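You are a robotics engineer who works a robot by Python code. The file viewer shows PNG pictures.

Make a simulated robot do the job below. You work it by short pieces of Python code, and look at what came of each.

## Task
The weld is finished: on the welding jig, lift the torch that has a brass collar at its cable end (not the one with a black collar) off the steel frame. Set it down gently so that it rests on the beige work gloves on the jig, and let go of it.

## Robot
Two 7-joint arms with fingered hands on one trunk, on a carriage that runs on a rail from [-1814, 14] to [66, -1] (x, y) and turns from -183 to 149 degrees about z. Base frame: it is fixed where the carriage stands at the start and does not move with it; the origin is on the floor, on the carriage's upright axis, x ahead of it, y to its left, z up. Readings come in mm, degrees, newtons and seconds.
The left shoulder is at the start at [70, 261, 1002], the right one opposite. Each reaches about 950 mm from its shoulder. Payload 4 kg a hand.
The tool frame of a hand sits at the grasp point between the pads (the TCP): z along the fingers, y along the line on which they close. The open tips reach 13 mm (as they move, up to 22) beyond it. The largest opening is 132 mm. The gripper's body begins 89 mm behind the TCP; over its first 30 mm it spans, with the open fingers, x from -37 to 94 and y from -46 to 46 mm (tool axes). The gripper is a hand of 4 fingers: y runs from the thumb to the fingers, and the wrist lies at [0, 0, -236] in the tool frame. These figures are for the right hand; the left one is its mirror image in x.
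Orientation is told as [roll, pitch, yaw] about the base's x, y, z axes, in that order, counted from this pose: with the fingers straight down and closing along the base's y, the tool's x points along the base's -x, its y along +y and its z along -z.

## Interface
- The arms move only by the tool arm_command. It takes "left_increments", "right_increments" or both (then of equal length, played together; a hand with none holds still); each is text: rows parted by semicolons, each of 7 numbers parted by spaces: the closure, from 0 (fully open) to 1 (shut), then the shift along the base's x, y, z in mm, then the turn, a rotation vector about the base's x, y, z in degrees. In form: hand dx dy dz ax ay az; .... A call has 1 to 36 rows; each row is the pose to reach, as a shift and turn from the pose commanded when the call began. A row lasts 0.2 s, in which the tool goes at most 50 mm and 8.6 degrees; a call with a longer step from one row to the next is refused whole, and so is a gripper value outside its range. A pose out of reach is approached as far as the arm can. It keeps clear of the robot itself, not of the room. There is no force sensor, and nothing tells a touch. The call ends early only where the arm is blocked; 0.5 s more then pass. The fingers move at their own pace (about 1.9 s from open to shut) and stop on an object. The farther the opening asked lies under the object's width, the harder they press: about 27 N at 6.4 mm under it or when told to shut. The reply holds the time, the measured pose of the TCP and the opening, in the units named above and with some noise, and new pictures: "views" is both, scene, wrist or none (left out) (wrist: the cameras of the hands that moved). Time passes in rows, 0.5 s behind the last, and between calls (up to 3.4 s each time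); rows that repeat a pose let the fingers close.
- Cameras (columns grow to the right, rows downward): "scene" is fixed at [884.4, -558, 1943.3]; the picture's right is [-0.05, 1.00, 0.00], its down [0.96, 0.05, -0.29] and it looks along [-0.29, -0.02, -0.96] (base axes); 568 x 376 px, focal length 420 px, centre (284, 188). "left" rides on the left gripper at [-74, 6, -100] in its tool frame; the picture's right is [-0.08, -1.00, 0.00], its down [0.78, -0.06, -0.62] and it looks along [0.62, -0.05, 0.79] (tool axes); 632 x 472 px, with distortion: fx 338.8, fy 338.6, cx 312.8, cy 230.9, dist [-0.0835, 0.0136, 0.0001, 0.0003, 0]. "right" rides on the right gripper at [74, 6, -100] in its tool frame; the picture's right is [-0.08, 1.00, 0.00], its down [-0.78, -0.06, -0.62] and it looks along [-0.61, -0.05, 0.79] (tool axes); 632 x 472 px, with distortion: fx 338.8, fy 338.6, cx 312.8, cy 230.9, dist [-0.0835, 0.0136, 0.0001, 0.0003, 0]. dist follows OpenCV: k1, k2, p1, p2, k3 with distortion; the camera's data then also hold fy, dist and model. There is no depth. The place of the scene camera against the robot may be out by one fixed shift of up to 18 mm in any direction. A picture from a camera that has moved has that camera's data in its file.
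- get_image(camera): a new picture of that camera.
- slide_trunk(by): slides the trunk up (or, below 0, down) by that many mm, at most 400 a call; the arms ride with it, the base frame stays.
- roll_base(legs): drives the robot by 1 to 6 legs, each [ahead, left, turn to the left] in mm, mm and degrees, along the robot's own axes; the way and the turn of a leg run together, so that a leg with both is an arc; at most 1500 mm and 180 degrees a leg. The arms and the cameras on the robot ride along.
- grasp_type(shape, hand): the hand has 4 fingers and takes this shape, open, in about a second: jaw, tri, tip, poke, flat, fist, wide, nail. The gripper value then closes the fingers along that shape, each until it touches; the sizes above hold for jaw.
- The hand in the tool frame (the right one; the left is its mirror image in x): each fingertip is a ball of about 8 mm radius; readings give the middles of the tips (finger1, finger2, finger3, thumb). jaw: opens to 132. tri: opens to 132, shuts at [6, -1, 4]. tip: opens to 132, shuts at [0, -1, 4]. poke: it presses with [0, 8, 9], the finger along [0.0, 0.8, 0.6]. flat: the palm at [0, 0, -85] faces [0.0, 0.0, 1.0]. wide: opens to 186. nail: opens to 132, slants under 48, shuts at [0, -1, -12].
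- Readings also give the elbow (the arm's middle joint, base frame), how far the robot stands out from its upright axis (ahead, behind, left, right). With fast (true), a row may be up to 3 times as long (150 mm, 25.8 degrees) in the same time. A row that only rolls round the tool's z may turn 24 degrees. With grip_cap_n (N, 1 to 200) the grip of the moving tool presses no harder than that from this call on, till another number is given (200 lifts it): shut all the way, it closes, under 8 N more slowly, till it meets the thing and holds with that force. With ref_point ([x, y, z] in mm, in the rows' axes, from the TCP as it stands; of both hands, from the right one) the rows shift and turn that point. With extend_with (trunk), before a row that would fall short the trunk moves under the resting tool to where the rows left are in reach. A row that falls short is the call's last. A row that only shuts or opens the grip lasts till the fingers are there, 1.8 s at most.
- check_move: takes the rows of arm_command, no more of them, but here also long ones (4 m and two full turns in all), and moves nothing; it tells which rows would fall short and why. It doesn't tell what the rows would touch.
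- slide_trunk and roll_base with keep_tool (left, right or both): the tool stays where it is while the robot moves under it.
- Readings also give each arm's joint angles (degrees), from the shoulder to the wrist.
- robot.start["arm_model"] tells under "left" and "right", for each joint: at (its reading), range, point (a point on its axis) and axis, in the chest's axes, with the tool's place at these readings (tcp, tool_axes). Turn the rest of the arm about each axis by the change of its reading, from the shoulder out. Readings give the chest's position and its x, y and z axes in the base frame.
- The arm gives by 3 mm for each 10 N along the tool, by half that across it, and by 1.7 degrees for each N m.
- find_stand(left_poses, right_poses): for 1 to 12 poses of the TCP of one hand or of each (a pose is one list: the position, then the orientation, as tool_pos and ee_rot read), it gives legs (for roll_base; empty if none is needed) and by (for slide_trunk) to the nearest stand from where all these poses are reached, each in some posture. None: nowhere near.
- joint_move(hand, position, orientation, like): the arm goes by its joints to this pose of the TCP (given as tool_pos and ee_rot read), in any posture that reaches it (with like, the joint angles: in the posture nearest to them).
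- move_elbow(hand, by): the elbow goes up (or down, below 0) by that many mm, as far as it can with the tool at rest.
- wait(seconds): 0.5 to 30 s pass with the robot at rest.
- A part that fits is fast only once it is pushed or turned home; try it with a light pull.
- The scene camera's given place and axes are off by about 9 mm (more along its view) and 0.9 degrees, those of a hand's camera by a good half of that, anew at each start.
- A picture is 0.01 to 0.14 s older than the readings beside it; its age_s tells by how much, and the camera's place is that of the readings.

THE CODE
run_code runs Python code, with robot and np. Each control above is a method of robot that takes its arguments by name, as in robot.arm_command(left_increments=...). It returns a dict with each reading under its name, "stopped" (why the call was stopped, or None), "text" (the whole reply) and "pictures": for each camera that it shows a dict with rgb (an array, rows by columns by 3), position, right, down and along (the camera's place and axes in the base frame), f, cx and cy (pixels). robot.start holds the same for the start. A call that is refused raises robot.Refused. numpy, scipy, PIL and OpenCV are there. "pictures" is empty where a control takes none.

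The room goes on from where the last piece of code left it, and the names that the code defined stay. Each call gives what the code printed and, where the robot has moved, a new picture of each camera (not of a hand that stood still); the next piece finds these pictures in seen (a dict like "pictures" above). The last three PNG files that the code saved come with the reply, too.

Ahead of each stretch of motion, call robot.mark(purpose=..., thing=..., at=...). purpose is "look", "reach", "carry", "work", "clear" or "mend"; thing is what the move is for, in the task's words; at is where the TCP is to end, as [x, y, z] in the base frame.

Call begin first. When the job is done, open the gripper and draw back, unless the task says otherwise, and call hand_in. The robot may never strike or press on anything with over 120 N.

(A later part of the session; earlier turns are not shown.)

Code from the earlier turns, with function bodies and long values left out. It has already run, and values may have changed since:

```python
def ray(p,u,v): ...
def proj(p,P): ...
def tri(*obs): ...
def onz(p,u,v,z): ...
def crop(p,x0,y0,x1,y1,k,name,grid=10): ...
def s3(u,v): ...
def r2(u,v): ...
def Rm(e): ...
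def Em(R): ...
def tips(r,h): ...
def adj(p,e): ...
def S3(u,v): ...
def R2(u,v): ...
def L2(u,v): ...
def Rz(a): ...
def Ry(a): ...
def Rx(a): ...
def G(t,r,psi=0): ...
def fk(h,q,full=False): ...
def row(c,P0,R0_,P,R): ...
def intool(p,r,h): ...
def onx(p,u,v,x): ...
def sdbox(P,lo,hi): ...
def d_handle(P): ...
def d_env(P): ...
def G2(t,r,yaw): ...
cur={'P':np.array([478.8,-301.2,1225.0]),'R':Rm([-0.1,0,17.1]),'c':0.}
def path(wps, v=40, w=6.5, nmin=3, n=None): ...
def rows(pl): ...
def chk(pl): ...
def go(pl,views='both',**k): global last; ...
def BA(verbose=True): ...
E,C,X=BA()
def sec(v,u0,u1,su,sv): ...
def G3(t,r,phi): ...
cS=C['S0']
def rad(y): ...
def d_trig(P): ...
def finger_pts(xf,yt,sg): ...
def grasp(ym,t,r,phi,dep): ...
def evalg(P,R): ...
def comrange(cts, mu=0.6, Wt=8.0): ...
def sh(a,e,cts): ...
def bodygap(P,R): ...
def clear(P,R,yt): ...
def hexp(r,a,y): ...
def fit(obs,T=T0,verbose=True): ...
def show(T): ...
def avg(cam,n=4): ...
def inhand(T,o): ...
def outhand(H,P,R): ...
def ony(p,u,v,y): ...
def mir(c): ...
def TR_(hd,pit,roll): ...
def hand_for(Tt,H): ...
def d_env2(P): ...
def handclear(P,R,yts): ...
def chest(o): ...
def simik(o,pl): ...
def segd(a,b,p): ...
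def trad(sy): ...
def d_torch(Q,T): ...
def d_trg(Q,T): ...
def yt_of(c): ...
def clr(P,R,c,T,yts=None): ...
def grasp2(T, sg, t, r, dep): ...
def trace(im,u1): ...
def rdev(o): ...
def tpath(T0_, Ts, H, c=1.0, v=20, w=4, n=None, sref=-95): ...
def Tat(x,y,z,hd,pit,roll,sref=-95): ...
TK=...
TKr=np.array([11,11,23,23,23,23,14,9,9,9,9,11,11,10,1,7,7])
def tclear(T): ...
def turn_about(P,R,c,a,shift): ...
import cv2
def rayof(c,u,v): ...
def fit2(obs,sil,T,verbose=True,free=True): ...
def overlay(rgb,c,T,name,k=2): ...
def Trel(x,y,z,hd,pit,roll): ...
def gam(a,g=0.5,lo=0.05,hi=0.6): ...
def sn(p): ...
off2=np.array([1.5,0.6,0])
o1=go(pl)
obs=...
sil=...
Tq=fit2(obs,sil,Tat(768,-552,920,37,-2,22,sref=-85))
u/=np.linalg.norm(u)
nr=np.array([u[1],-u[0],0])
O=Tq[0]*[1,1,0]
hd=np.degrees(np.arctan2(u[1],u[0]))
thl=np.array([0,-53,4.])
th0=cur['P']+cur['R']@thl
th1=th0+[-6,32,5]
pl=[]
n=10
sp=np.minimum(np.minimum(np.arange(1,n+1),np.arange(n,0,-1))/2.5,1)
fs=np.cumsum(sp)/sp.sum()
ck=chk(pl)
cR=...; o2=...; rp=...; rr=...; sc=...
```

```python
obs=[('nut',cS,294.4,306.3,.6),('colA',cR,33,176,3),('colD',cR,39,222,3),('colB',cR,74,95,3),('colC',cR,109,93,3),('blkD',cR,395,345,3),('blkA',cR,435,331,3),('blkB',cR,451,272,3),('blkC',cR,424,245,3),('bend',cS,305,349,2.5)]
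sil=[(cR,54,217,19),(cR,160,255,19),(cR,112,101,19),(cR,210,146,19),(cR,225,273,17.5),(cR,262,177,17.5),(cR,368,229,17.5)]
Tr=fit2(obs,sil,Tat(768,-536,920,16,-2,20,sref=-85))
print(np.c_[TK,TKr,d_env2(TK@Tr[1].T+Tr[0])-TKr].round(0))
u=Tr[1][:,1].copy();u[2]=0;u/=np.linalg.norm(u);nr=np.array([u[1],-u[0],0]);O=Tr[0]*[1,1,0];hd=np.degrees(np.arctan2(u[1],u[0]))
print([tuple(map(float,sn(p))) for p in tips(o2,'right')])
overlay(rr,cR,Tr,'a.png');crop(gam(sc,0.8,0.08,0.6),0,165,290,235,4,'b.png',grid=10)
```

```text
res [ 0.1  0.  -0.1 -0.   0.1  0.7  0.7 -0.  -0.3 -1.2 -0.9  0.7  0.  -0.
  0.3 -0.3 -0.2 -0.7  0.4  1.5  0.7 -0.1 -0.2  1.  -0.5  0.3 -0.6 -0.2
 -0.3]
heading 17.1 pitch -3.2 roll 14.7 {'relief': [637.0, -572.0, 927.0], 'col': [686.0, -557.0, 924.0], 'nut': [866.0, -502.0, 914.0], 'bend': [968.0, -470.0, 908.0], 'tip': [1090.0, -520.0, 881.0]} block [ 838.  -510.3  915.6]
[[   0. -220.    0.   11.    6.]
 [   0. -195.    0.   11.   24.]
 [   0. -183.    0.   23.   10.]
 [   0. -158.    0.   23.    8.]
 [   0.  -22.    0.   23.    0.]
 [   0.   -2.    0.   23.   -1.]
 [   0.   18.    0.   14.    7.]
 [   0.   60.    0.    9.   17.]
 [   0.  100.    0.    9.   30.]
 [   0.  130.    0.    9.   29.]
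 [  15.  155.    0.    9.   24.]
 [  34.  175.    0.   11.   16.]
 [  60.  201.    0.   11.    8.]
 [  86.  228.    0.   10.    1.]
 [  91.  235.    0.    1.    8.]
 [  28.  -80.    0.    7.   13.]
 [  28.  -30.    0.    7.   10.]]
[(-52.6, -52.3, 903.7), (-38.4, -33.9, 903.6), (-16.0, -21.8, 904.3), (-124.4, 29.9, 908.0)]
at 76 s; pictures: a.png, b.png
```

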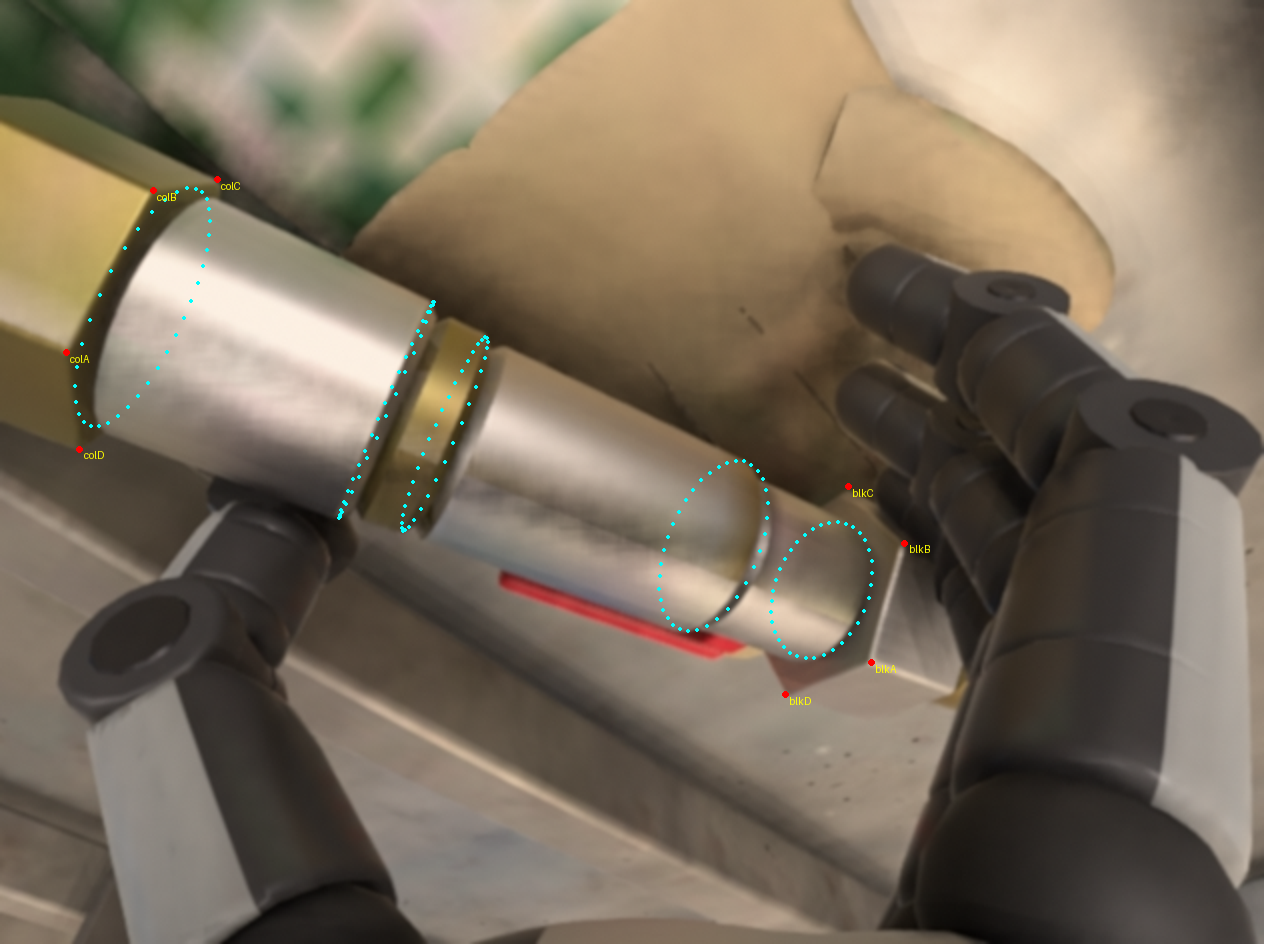

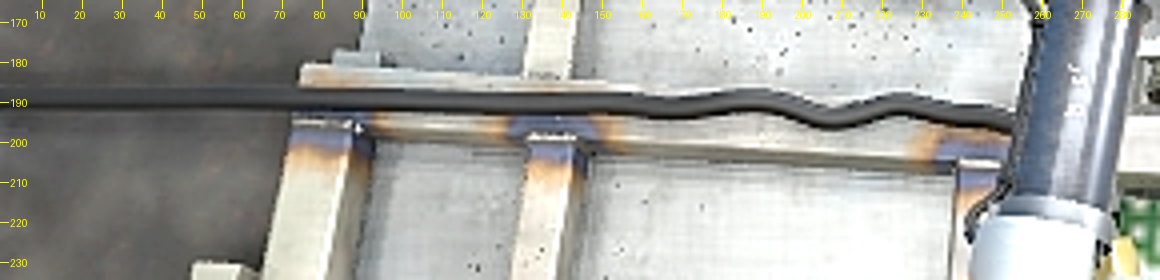

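```python
th0=cur['P']+cur['R']@thl;print(th0)
th1=np.array([749.6,-573.6,th0[2]-1])
pl=[];n=10
sp=np.minimum(np.minimum(np.arange(1,n+1),np.arange(n,0,-1))/np.r_[[2]*5,[4]*5],1);fs=np.cumsum(sp)/sp.sum()
for f in fs:
    R=Rz(14*f**0.9)@cur['R'];th=th0+(th1-th0)*[f,f**1.5,f]
    pl.append((th-R@thl,R,cur['c']))
    print(pl[-1][0].round(1),Em(R).round(1))
robot.mark(purpose="mend",thing="torch with the brass collar",at=[float(x) for x in pl[-1][0].round(0)])
o3=go(pl);print(rdev(o3),np.array(o3['right_tool_pos'])-cur['P']);print(tips(o3,'right').round(1))
sc=avg('scene',5);rp=robot.get_image(camera='right')['pictures']['right'];rr=avg('right',3);cR=adj(rp,E[1])
crop(sc,140,170,300,260,8,'a.png',grid=10);crop(rr,0,0,632,472,2,'b.png',grid=20);crop(sc,220,190,370,376,6,'c.png',grid=10)
```

```text
[ 740.12824289 -560.22908706  910.8       ]
[ 773.3 -518.6  914.7] [  0.    0.  -37.9]
[ 773.  -518.4  914.6] [  0.    0.  -35.9]
[ 772.8 -518.7  914.5] [  0.    0.  -34.1]
[ 772.6 -519.3  914.4] [  0.    0.  -32.4]
[ 772.5 -520.3  914.2] [  0.    0.  -30.7]
[ 772.4 -521.5  914.1] [  0.   0. -29.]
[ 772.2 -523.   914. ] [  0.    0.  -27.4]
[ 772.1 -524.2  913.9] [  0.    0.  -26.2]
[ 772.1 -525.1  913.8] [  0.    0.  -25.4]
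[ 772.  -525.6  913.8] [  0.   0. -25.]
stopped None
time_s 79.2
right_tool_pos [773.8, -524.9, 912.6]
right_ee_rot [-0.1, 0.4, -24.9]
right_gripper_width 87.3
right_fingertips [[22.7, 46.8, 6.3], [-0.5, 47.2, 6.1], [-23.5, 58.0, 5.2], [0.4, -56.7, 3.3]]
right_joint angles [109.8, 71.4, -113.0, 48.4, -82.7, 91.4, 107.6]
right_elbow [442.5, -516.4, 1141.6]
chest position [64.4, 0.1, 1101.9]
cmd [ 772.  -525.6  913.8] [  0.   0. -25.]
[0.08 0.4  0.12] [ 1.78168829  0.67480557 -1.2       ]
[[ 772.9 -472.9  906.4]
 [ 794.1 -482.3  906.4]
 [ 819.5 -482.2  907.1]
 [ 749.5 -576.2  909.4]]
at 79 s; pictures: scene, right, a.png, b.png, c.png
```

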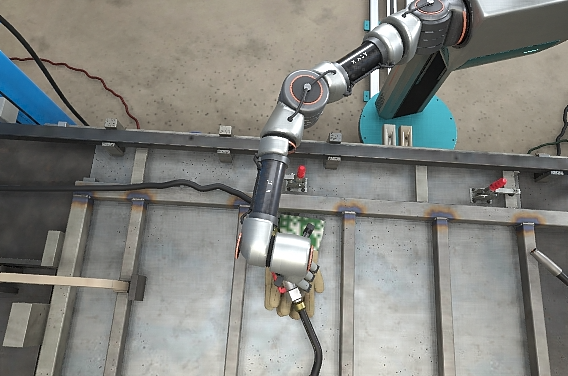

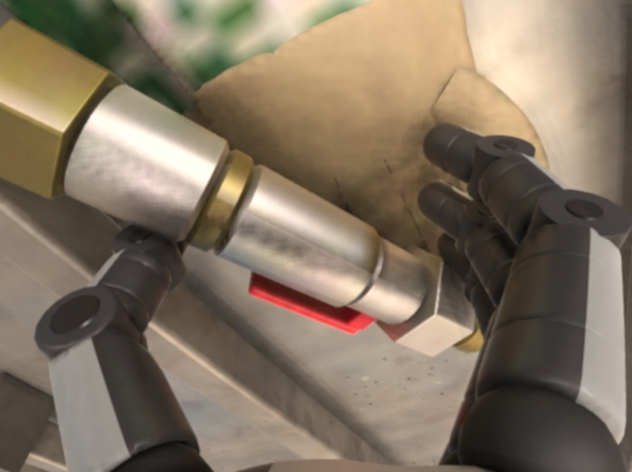

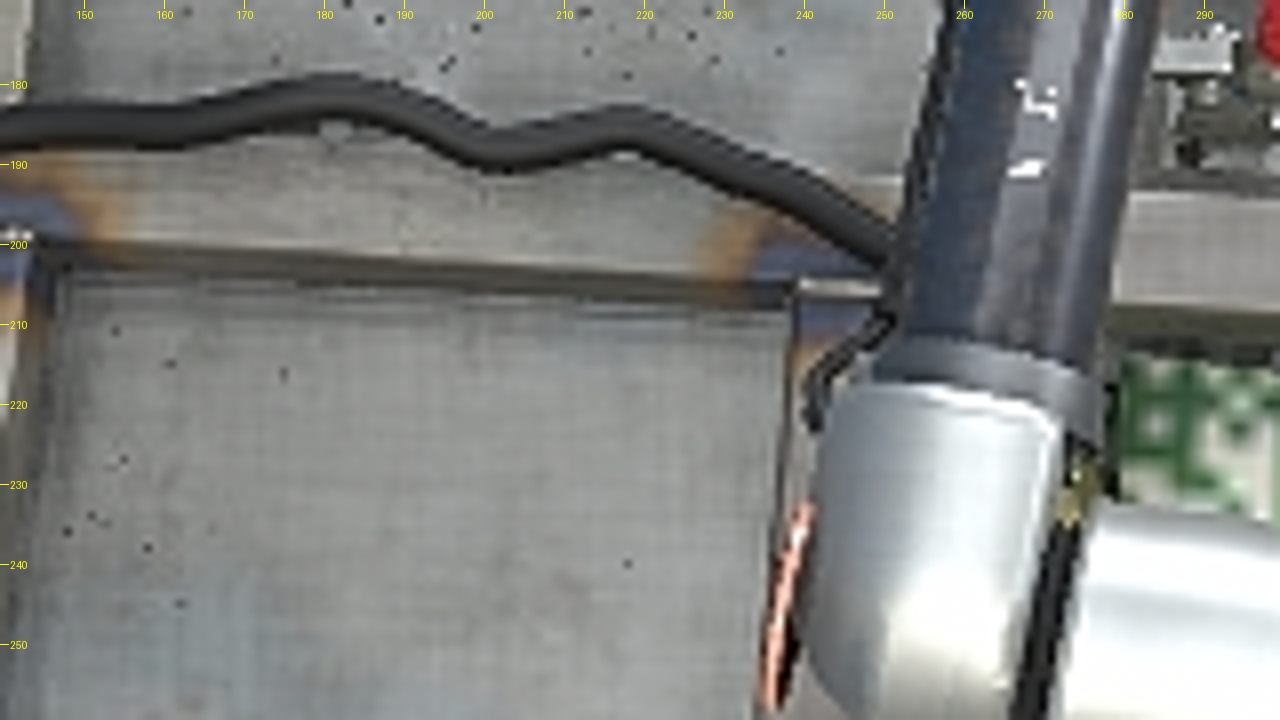

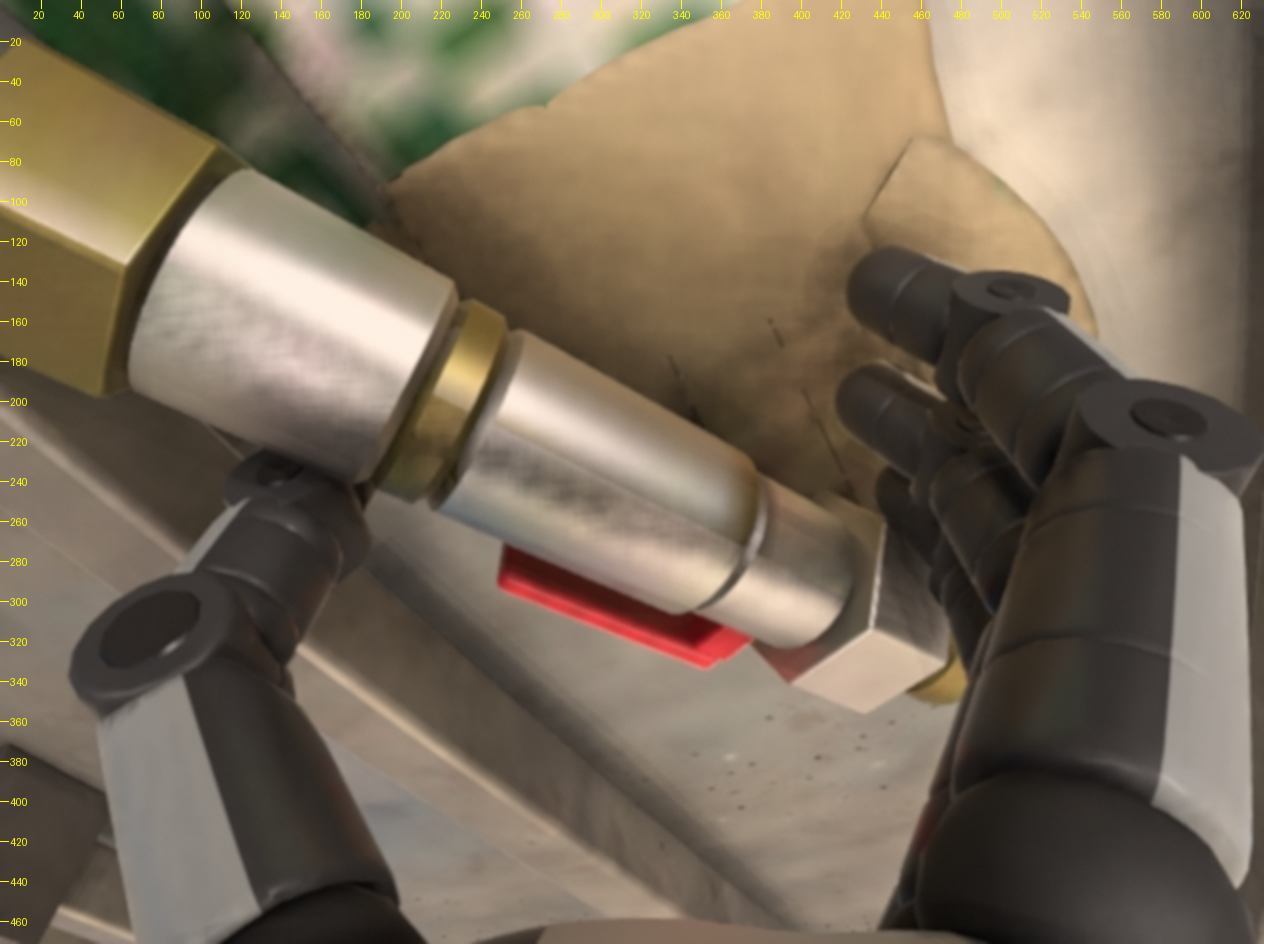

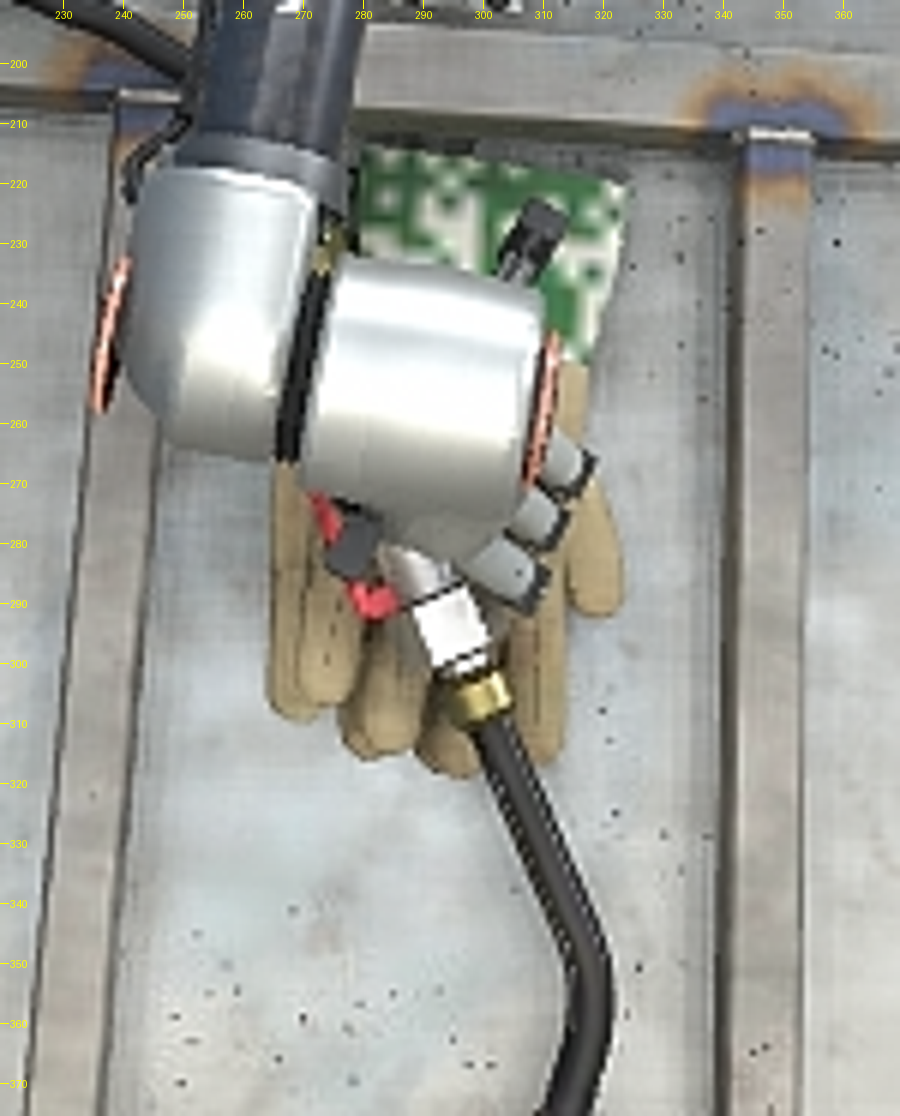

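```python
obs=[('nut',cS,298.7,305,.6),('colA',cR,61,131,3),('colD',cR,50,197,3),('colB',cR,108,71,3),('blkD',cR,394,340,3),('blkA',cR,435,314,3),('blkB',cR,440,258,3),('blkDf',cR,431,355,3),('blkAf',cR,471,331,3)]
sil=[(cR,74,197,19),(cR,174,238,19),(cR,130,87,19),(cR,220,136,19),(cR,232,260,17.5),(cR,268,168,17.5),(cR,368,224,17.5),(cR,325,299,17.5)]
Ts_=fit2(obs,sil,Tat(768,-536,916,25,-2,0,sref=-85))
print(np.c_[TK,TKr,d_env2(TK@Ts_[1].T+Ts_[0])-TKr].round(0))
u=Ts_[1][:,1].copy();u[2]=0;u/=np.linalg.norm(u);nr=np.array([u[1],-u[0],0]);O=Ts_[0]*[1,1,0];hd=np.degrees(np.arctan2(u[1],u[0]))
print([tuple(map(float,sn(p))) for p in tips(o3,'right')])
overlay(rr,cR,Ts_,'a.png')
Pm=np.array(o3['right_tool_pos']);Rmm=Rm(o3['right_ee_rot'])
for dz in [0,5,10,15,20,30,40]: print(dz,clr(Pm+[0,0,dz],Rmm,0.31,Ts_,yts=[47,47,58,56.7]))
```

```text
res [ 0.4 -0.3  0.3  0.8 -0.2 -0.1  0.2 -0.2 -0.7  0.1 -0.4 -0.7  0.3 -0.4
 -0.1  0.1  0.4 -0.3  0.6 -1.4 -0.4  0.2  0.1 -0.  -0.1 -0.3 -0.5  0.3]
heading 26.2 pitch -2.4 roll 1.4 {'relief': [646.0, -596.0, 923.0], 'col': [692.0, -574.0, 920.0], 'nut': [861.0, -491.0, 912.0], 'bend': [957.0, -444.0, 908.0], 'tip': [1087.0, -475.0, 902.0]} block [ 834.8 -503.6  913.7]
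[[   0. -220.    0.   11.   11.]
 [   0. -195.    0.   11.   28.]
 [   0. -183.    0.   23.   16.]
 [   0. -158.    0.   23.    8.]
 [   0.  -22.    0.   23.   -2.]
 [   0.   -2.    0.   23.   -3.]
 [   0.   18.    0.   14.    5.]
 [   0.   60.    0.    9.   12.]
 [   0.  100.    0.    9.   30.]
 [   0.  130.    0.    9.   29.]
 [  15.  155.    0.    9.   27.]
 [  34.  175.    0.   11.   24.]
 [  60.  201.    0.   11.   22.]
 [  86.  228.    0.   10.   22.]
 [  91.  235.    0.    1.   30.]
 [  28.  -80.    0.    7.   17.]
 [  28.  -30.    0.    7.   14.]]
[(-53.6, -54.9, 906.4), (-38.7, -37.1, 906.4), (-15.8, -26.0, 907.1), (-120.0, 27.5, 909.4)]
0 ('env', [5, 5, 4, 18], 'torch', [33, 15, -4, -2], 'trig', 26, 'body', 98, 62)
5 ('env', [10, 10, 9, 22], 'torch', [32, 15, -4, -1], 'trig', 26, 'body', 103, 67)
10 ('env', [15, 15, 14, 26], 'torch', [32, 14, -3, -1], 'trig', 27, 'body', 107, 72)
15 ('env', [20, 20, 19, 29], 'torch', [33, 15, -3, 0], 'trig', 27, 'body', 112, 77)
20 ('env', [25, 25, 24, 34], 'torch', [33, 16, -1, 1], 'trig', 28, 'body', 116, 82)
30 ('env', [35, 35, 34, 42], 'torch', [34, 20, 4, 6], 'trig', 30, 'body', 125, 92)
40 ('env', [45, 45, 44, 51], 'torch', [38, 25, 11, 13], 'trig', 35, 'body', 134, 102)
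at 79 s; pictures: a.png
```

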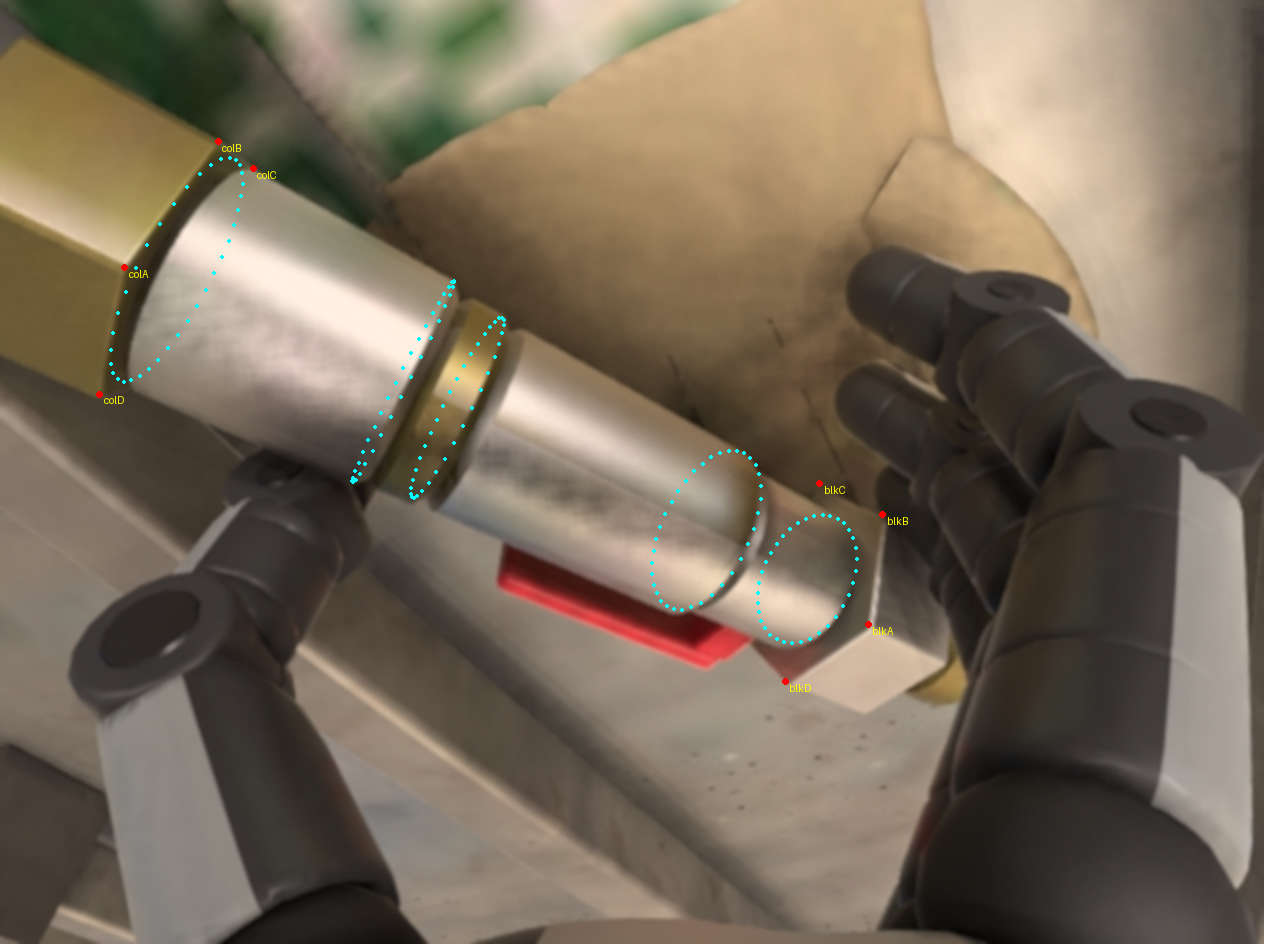

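```python
P0=cur['P'].copy();R0=cur['R'].copy();c0=cur['c']
pl=[]
for dP,a,c in [((0,0,0.3),2,.31),((0,0,1),5,.31),((0,0,3),8,.31),((0,0,9),10,.25),((0,0,21),11,.19),((0,1,40),12,.12),((-3,5,66),13,.05),((-12,16,95),14,0),((-28,36,122),15,0),((-50,62,146),16,0),((-74,92,165),17,0),((-98,122,180),18,0),((-117,146,190),19,0),((-129,160,195),19.6,0),((-134,166,197),20,0)]:
    pl.append((P0+dP,Rz(a)@R0,c))
for P,R,c in pl[:8]:
    d=66*(0.31-c);print(P.round(0),clr(P+[1.8,.7,-1.2],R,c,Ts_,yts=[47+d,47+d,58+d,56.7+d]))
ck=chk(pl)
if 'every row is in reach' in ck['text']:
    robot.mark(purpose="clear",thing="torch with the brass collar",at=[float(x) for x in pl[-1][0].round(0)])
    o4=go(pl)
    sc=avg('scene',5);rp=robot.get_image(camera='right')['pictures']['right'];rr=avg('right',3);cR=adj(rp,E[1])
    crop(sc,200,170,370,376,6,'a.png',grid=10);crop(rr,0,0,632,472,2,'b.png',grid=20)
```

```text
[ 772. -526.  914.] ('env', [5, 5, 5, 18], 'torch', [32, 16, -2, 2], 'trig', 25, 'body', 99, 62)
[ 772. -526.  915.] ('env', [6, 6, 6, 19], 'torch', [33, 18, 1, 4], 'trig', 23, 'body', 100, 63)
[ 772. -526.  917.] ('env', [8, 8, 8, 21], 'torch', [34, 20, 5, 6], 'trig', 21, 'body', 102, 65)
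[ 772. -526.  923.] ('env', [14, 14, 14, 27], 'torch', [37, 23, 10, 11], 'trig', 23, 'body', 107, 71)
[ 772. -526.  935.] ('env', [26, 26, 26, 33], 'torch', [41, 28, 16, 16], 'trig', 27, 'body', 118, 83)
[ 772. -525.  954.] ('env', [45, 45, 45, 40], 'torch', [51, 40, 29, 25], 'trig', 37, 'body', 135, 102)
[ 769. -521.  980.] ('env', [71, 71, 71, 60], 'torch', [72, 63, 53, 43], 'trig', 56, 'body', 161, 128)
[ 760. -510. 1009.] ('env', [91, 93, 90, 89], 'torch', [103, 95, 86, 63], 'trig', 82, 'body', 183, 157)
15 every row is in reach
right fingertips at the last pose, as now bent (base frame): [[621.0, -310.0, 1104.0], [644.0, -312.0, 1105.0], [668.0, -303.0, 1105.0], [635.0, -416.0, 1108.0]]
stopped None
time_s 83.1
right_tool_pos [640.6, -357.7, 1108.9]
right_ee_rot [-0.4, 0.0, -5.0]
right_gripper_width 131.1
right_fingertips [[22.8, 74.1, 4.8], [-0.4, 73.7, 4.7], [-22.6, 74.9, 5.2], [-0.1, -76.4, 2.7]]
right_joint angles [140.4, 72.9, -114.0, 85.9, -77.7, 115.6, 124.6]
right_elbow [400.4, -533.4, 1199.3]
chest position [64.0, 0.5, 1102.0]
cmd [ 638.  -359.6 1110.8] [ 0.  0. -5.]
at 83 s; pictures: scene, right, a.png, b.png
```

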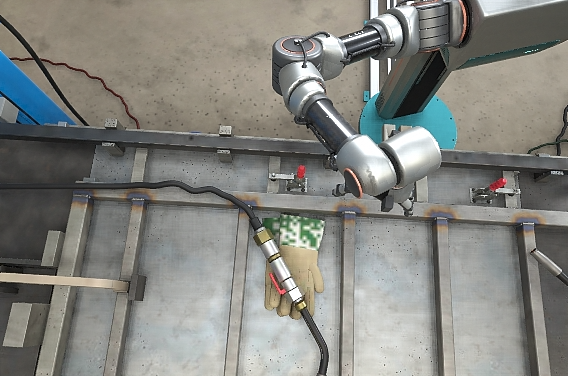

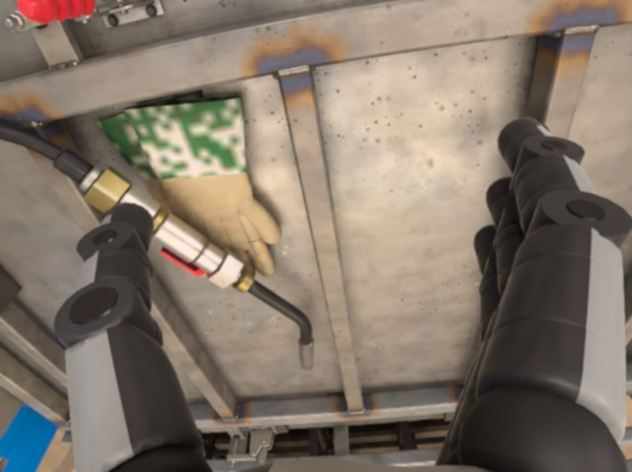

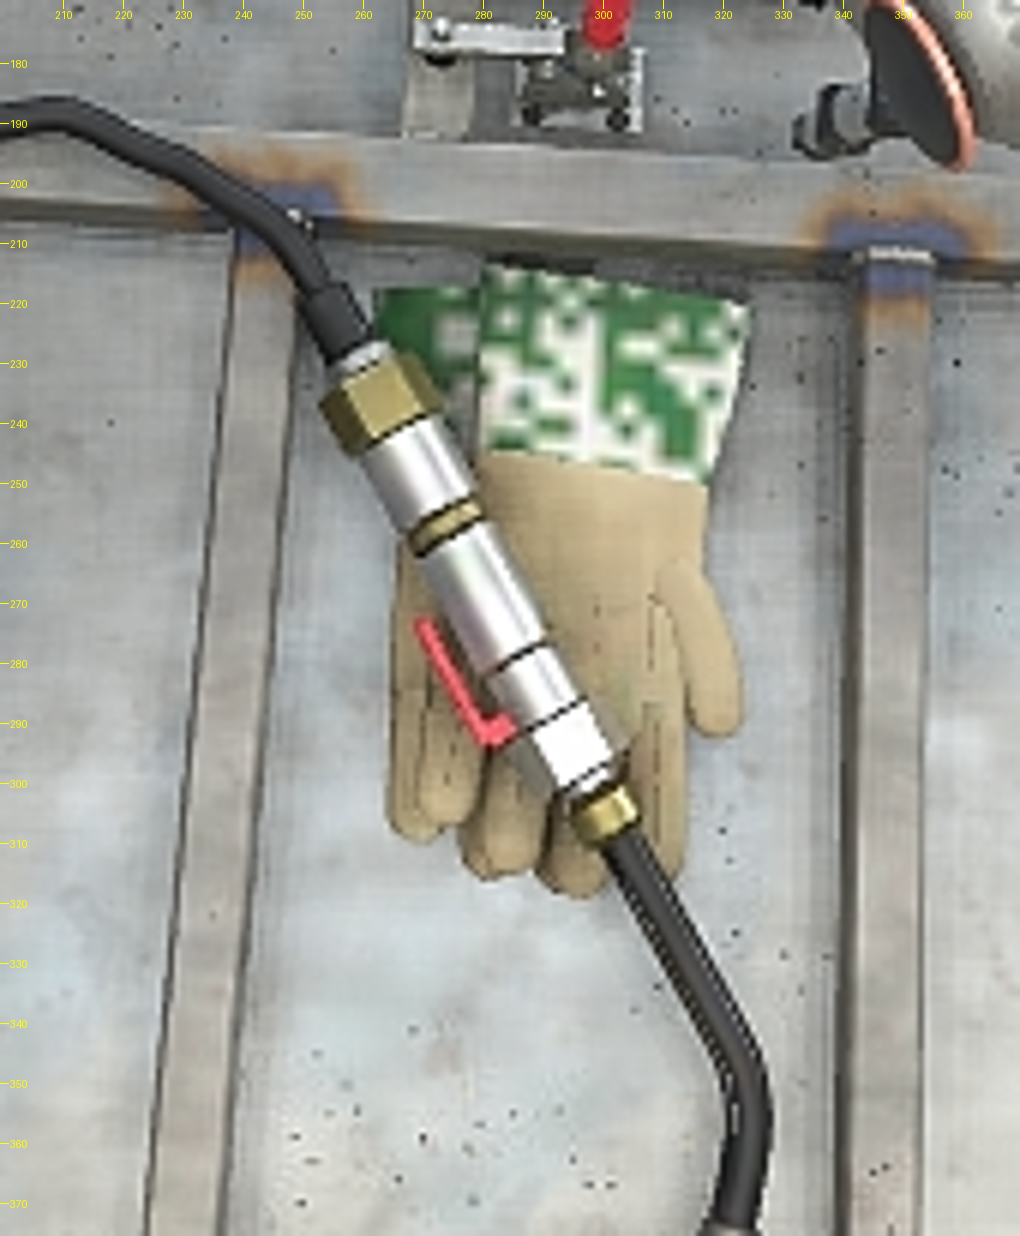

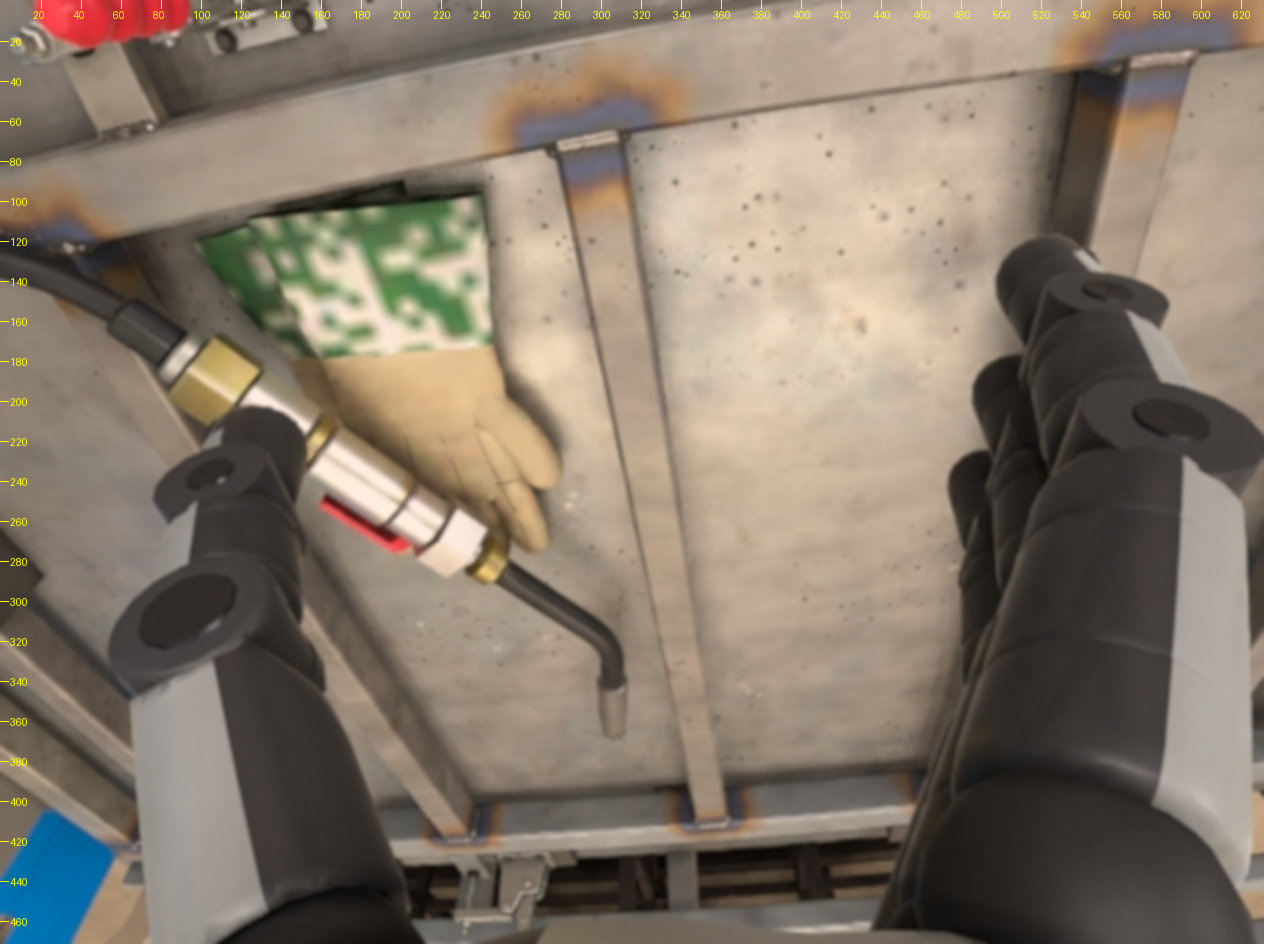

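```python
sc=avg('scene',12);rr=avg('right',10)
crop(sc,230,195,285,250,20,'a.png',grid=5);crop(rr,0,105,140,225,9,'b.png',grid=10);crop(rr,150,220,380,390,5,'c.png',grid=10)
```

```text
at 83 s; pictures: a.png, b.png, c.png
```

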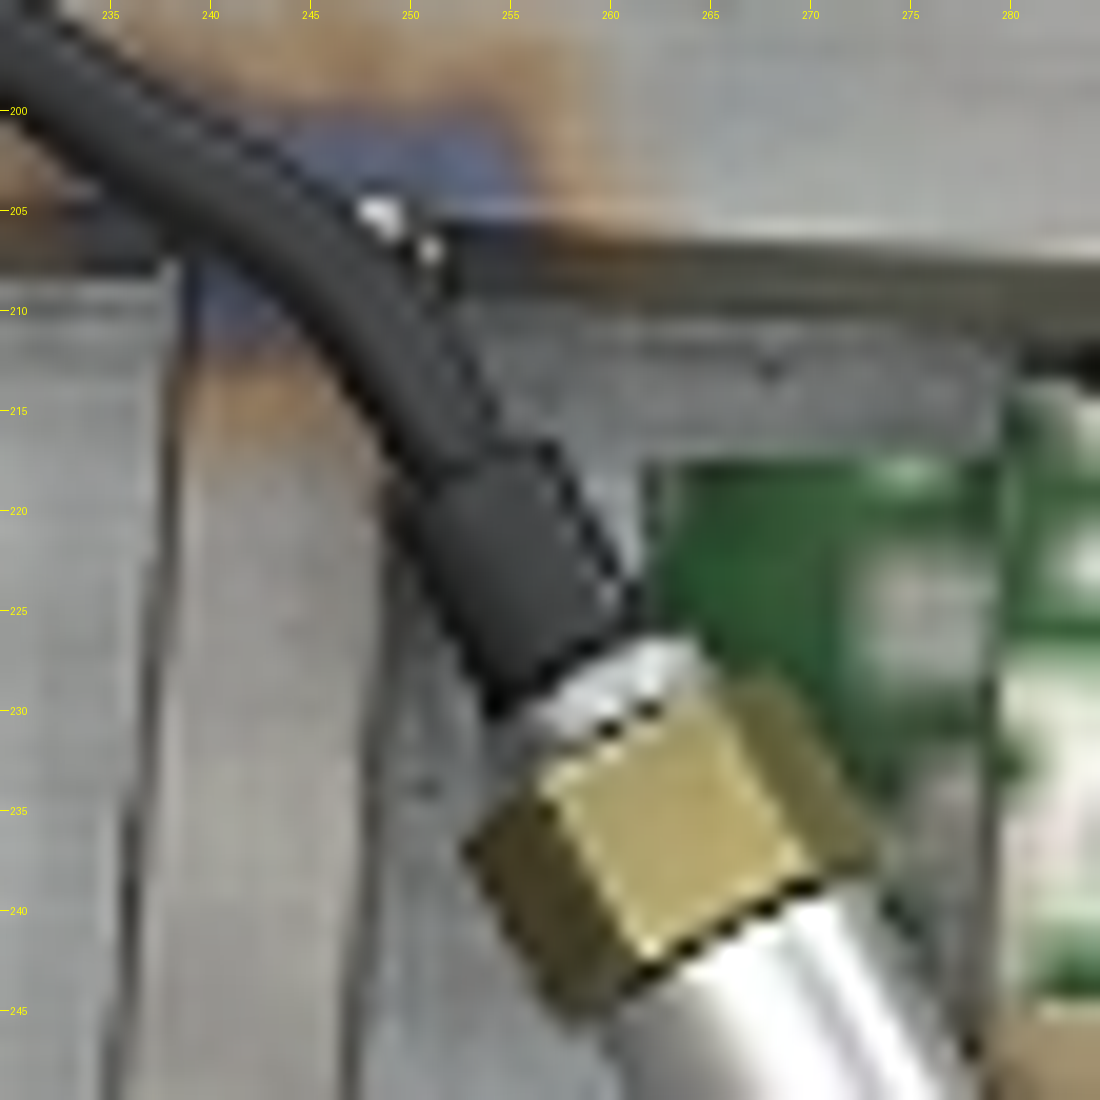

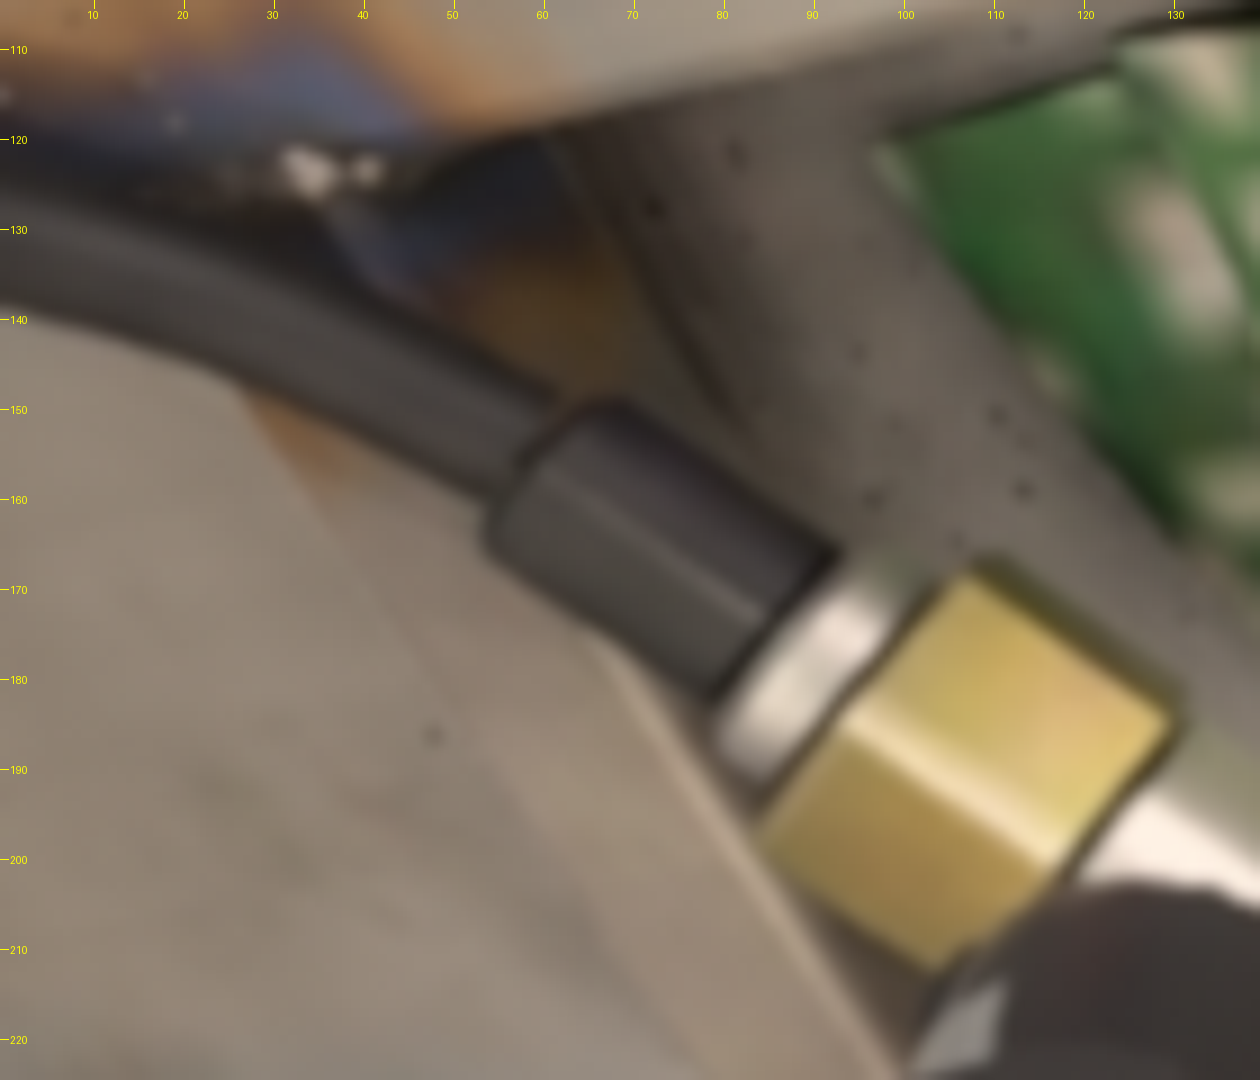

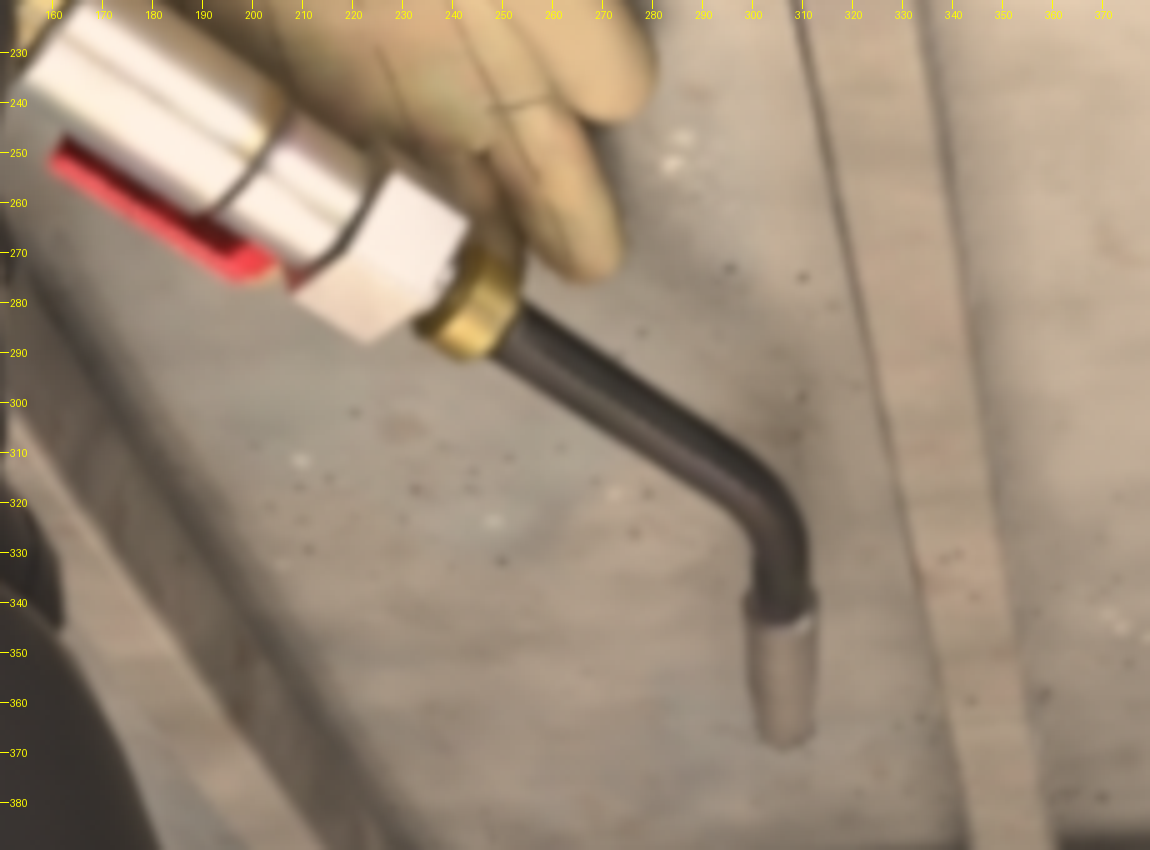

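```python
def fitnow():
    obs=[('relief',cS,252.8,218.2,.6),('nut',cS,300.2,304.8,.6),('colA',cS,269.8,238,.7),('colD',cS,261.8,242.5,.7),('colB',cS,273.5,237,1),('nozb',cS,320.8,373,1.5),
    ('relief',cR,60.5,156.5,2),('colA',cR,129.5,184,1.5),('colD',cR,116,201,1.5),('blkA',cR,228.5,254,1.5),('blkD',cR,218,269,1.5),('blkAf',cR,243,264,1.5),('nozb',cR,305.5,339,2),('tip',cR,306,364,2)]
    return fit2(obs,[],Tat(768,-540,916,31,-2,0,sref=-85))
Tu=fitnow()
def ring(T,s,r,n=72): a=np.linspace(0,2*np.pi,n);return np.c_[r*np.cos(a),np.full(n,s),r*np.sin(a)]@T[1].T+T[0]
bar2=lambda P: sdbox(P,[600,-652,800],[1250,-625,915])
print('relief-bar2',bar2(ring(Tu,-222,11)).min().round(1),'collar-bar2',bar2(ring(Tu,-186,22.6)).min().round(1))
for nm,c,pts in [('scene',cS,[(249.4,212),(248.8,222),(247.9,235),(247,246)]),('hand',cR,[(36,127),(67,178),(85,204),(97,221)])]:
    print(nm,[onz(c,u_,v_,915).tolist() for u_,v_ in pts])
scA,rrA=sc,rr
o5=robot.wait(seconds=6)
scB=avg('scene',12);rrB=avg('right',10)
def shift(a,b,x0,y0,x1,y1):
    A=a[y0:y1,x0:x1].astype(np.float32).mean(2);B=b[y0:y1,x0:x1].astype(np.float32).mean(2)
    W=np.eye(2,3,dtype=np.float32);_,W=cv2.findTransformECC(A,B,W,cv2.MOTION_TRANSLATION);return W[:,2].round(2)
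print('collar',shift(scA,scB,252,226,275,248),'cable',shift(scA,scB,160,176,225,196),'nut',shift(scA,scB,290,295,312,315),'hand collar',shift(rrA,rrB,80,165,130,200),'ref',shift(rrA,rrB,170,105,235,170))
crop(scB,230,195,285,250,20,'a.png',grid=5);crop(rrB,0,105,140,225,9,'b.png',grid=10)
```

```text
res [ 0.1  0.9 -1.3 -0.5  2.2 -0.1  2.7 -1.  -0.6  1.1  0.1  0.1  3.9 -4.1
 -0.6  2.2  0.   1.2 -0.8  0.1 -2.1 -1.3 -0.3  0.2  1.2 -2.9  0.8  0.5
 -1.1 -0.1]
heading 31.9 pitch -2.7 roll -17.2 {'relief': [657.0, -614.0, 905.0], 'col': [700.0, -587.0, 903.0], 'nut': [861.0, -487.0, 894.0], 'bend': [951.0, -431.0, 889.0], 'tip': [1083.0, -445.0, 909.0]} block [ 835.6 -503.1  895.2]
relief-bar2 1.4 collar-bar2 10.6
scene [[642.4, -625.5, 915.0], [668.2, -625.1, 915.0], [701.1, -624.9, 915.0], [728.6, -625.1, 915.0]]
hand [[627.8, -625.0, 915.0], [684.0, -627.1, 915.0], [717.2, -626.3, 915.0], [740.9, -625.5, 915.0]]
collar [ 0.02 -0.02] cable [-0.05  0.03] nut [-0.01  0.  ] hand collar [-0.01 -0.04] ref [0.01 0.05]
at 89 s; pictures: scene, a.png, b.png
```

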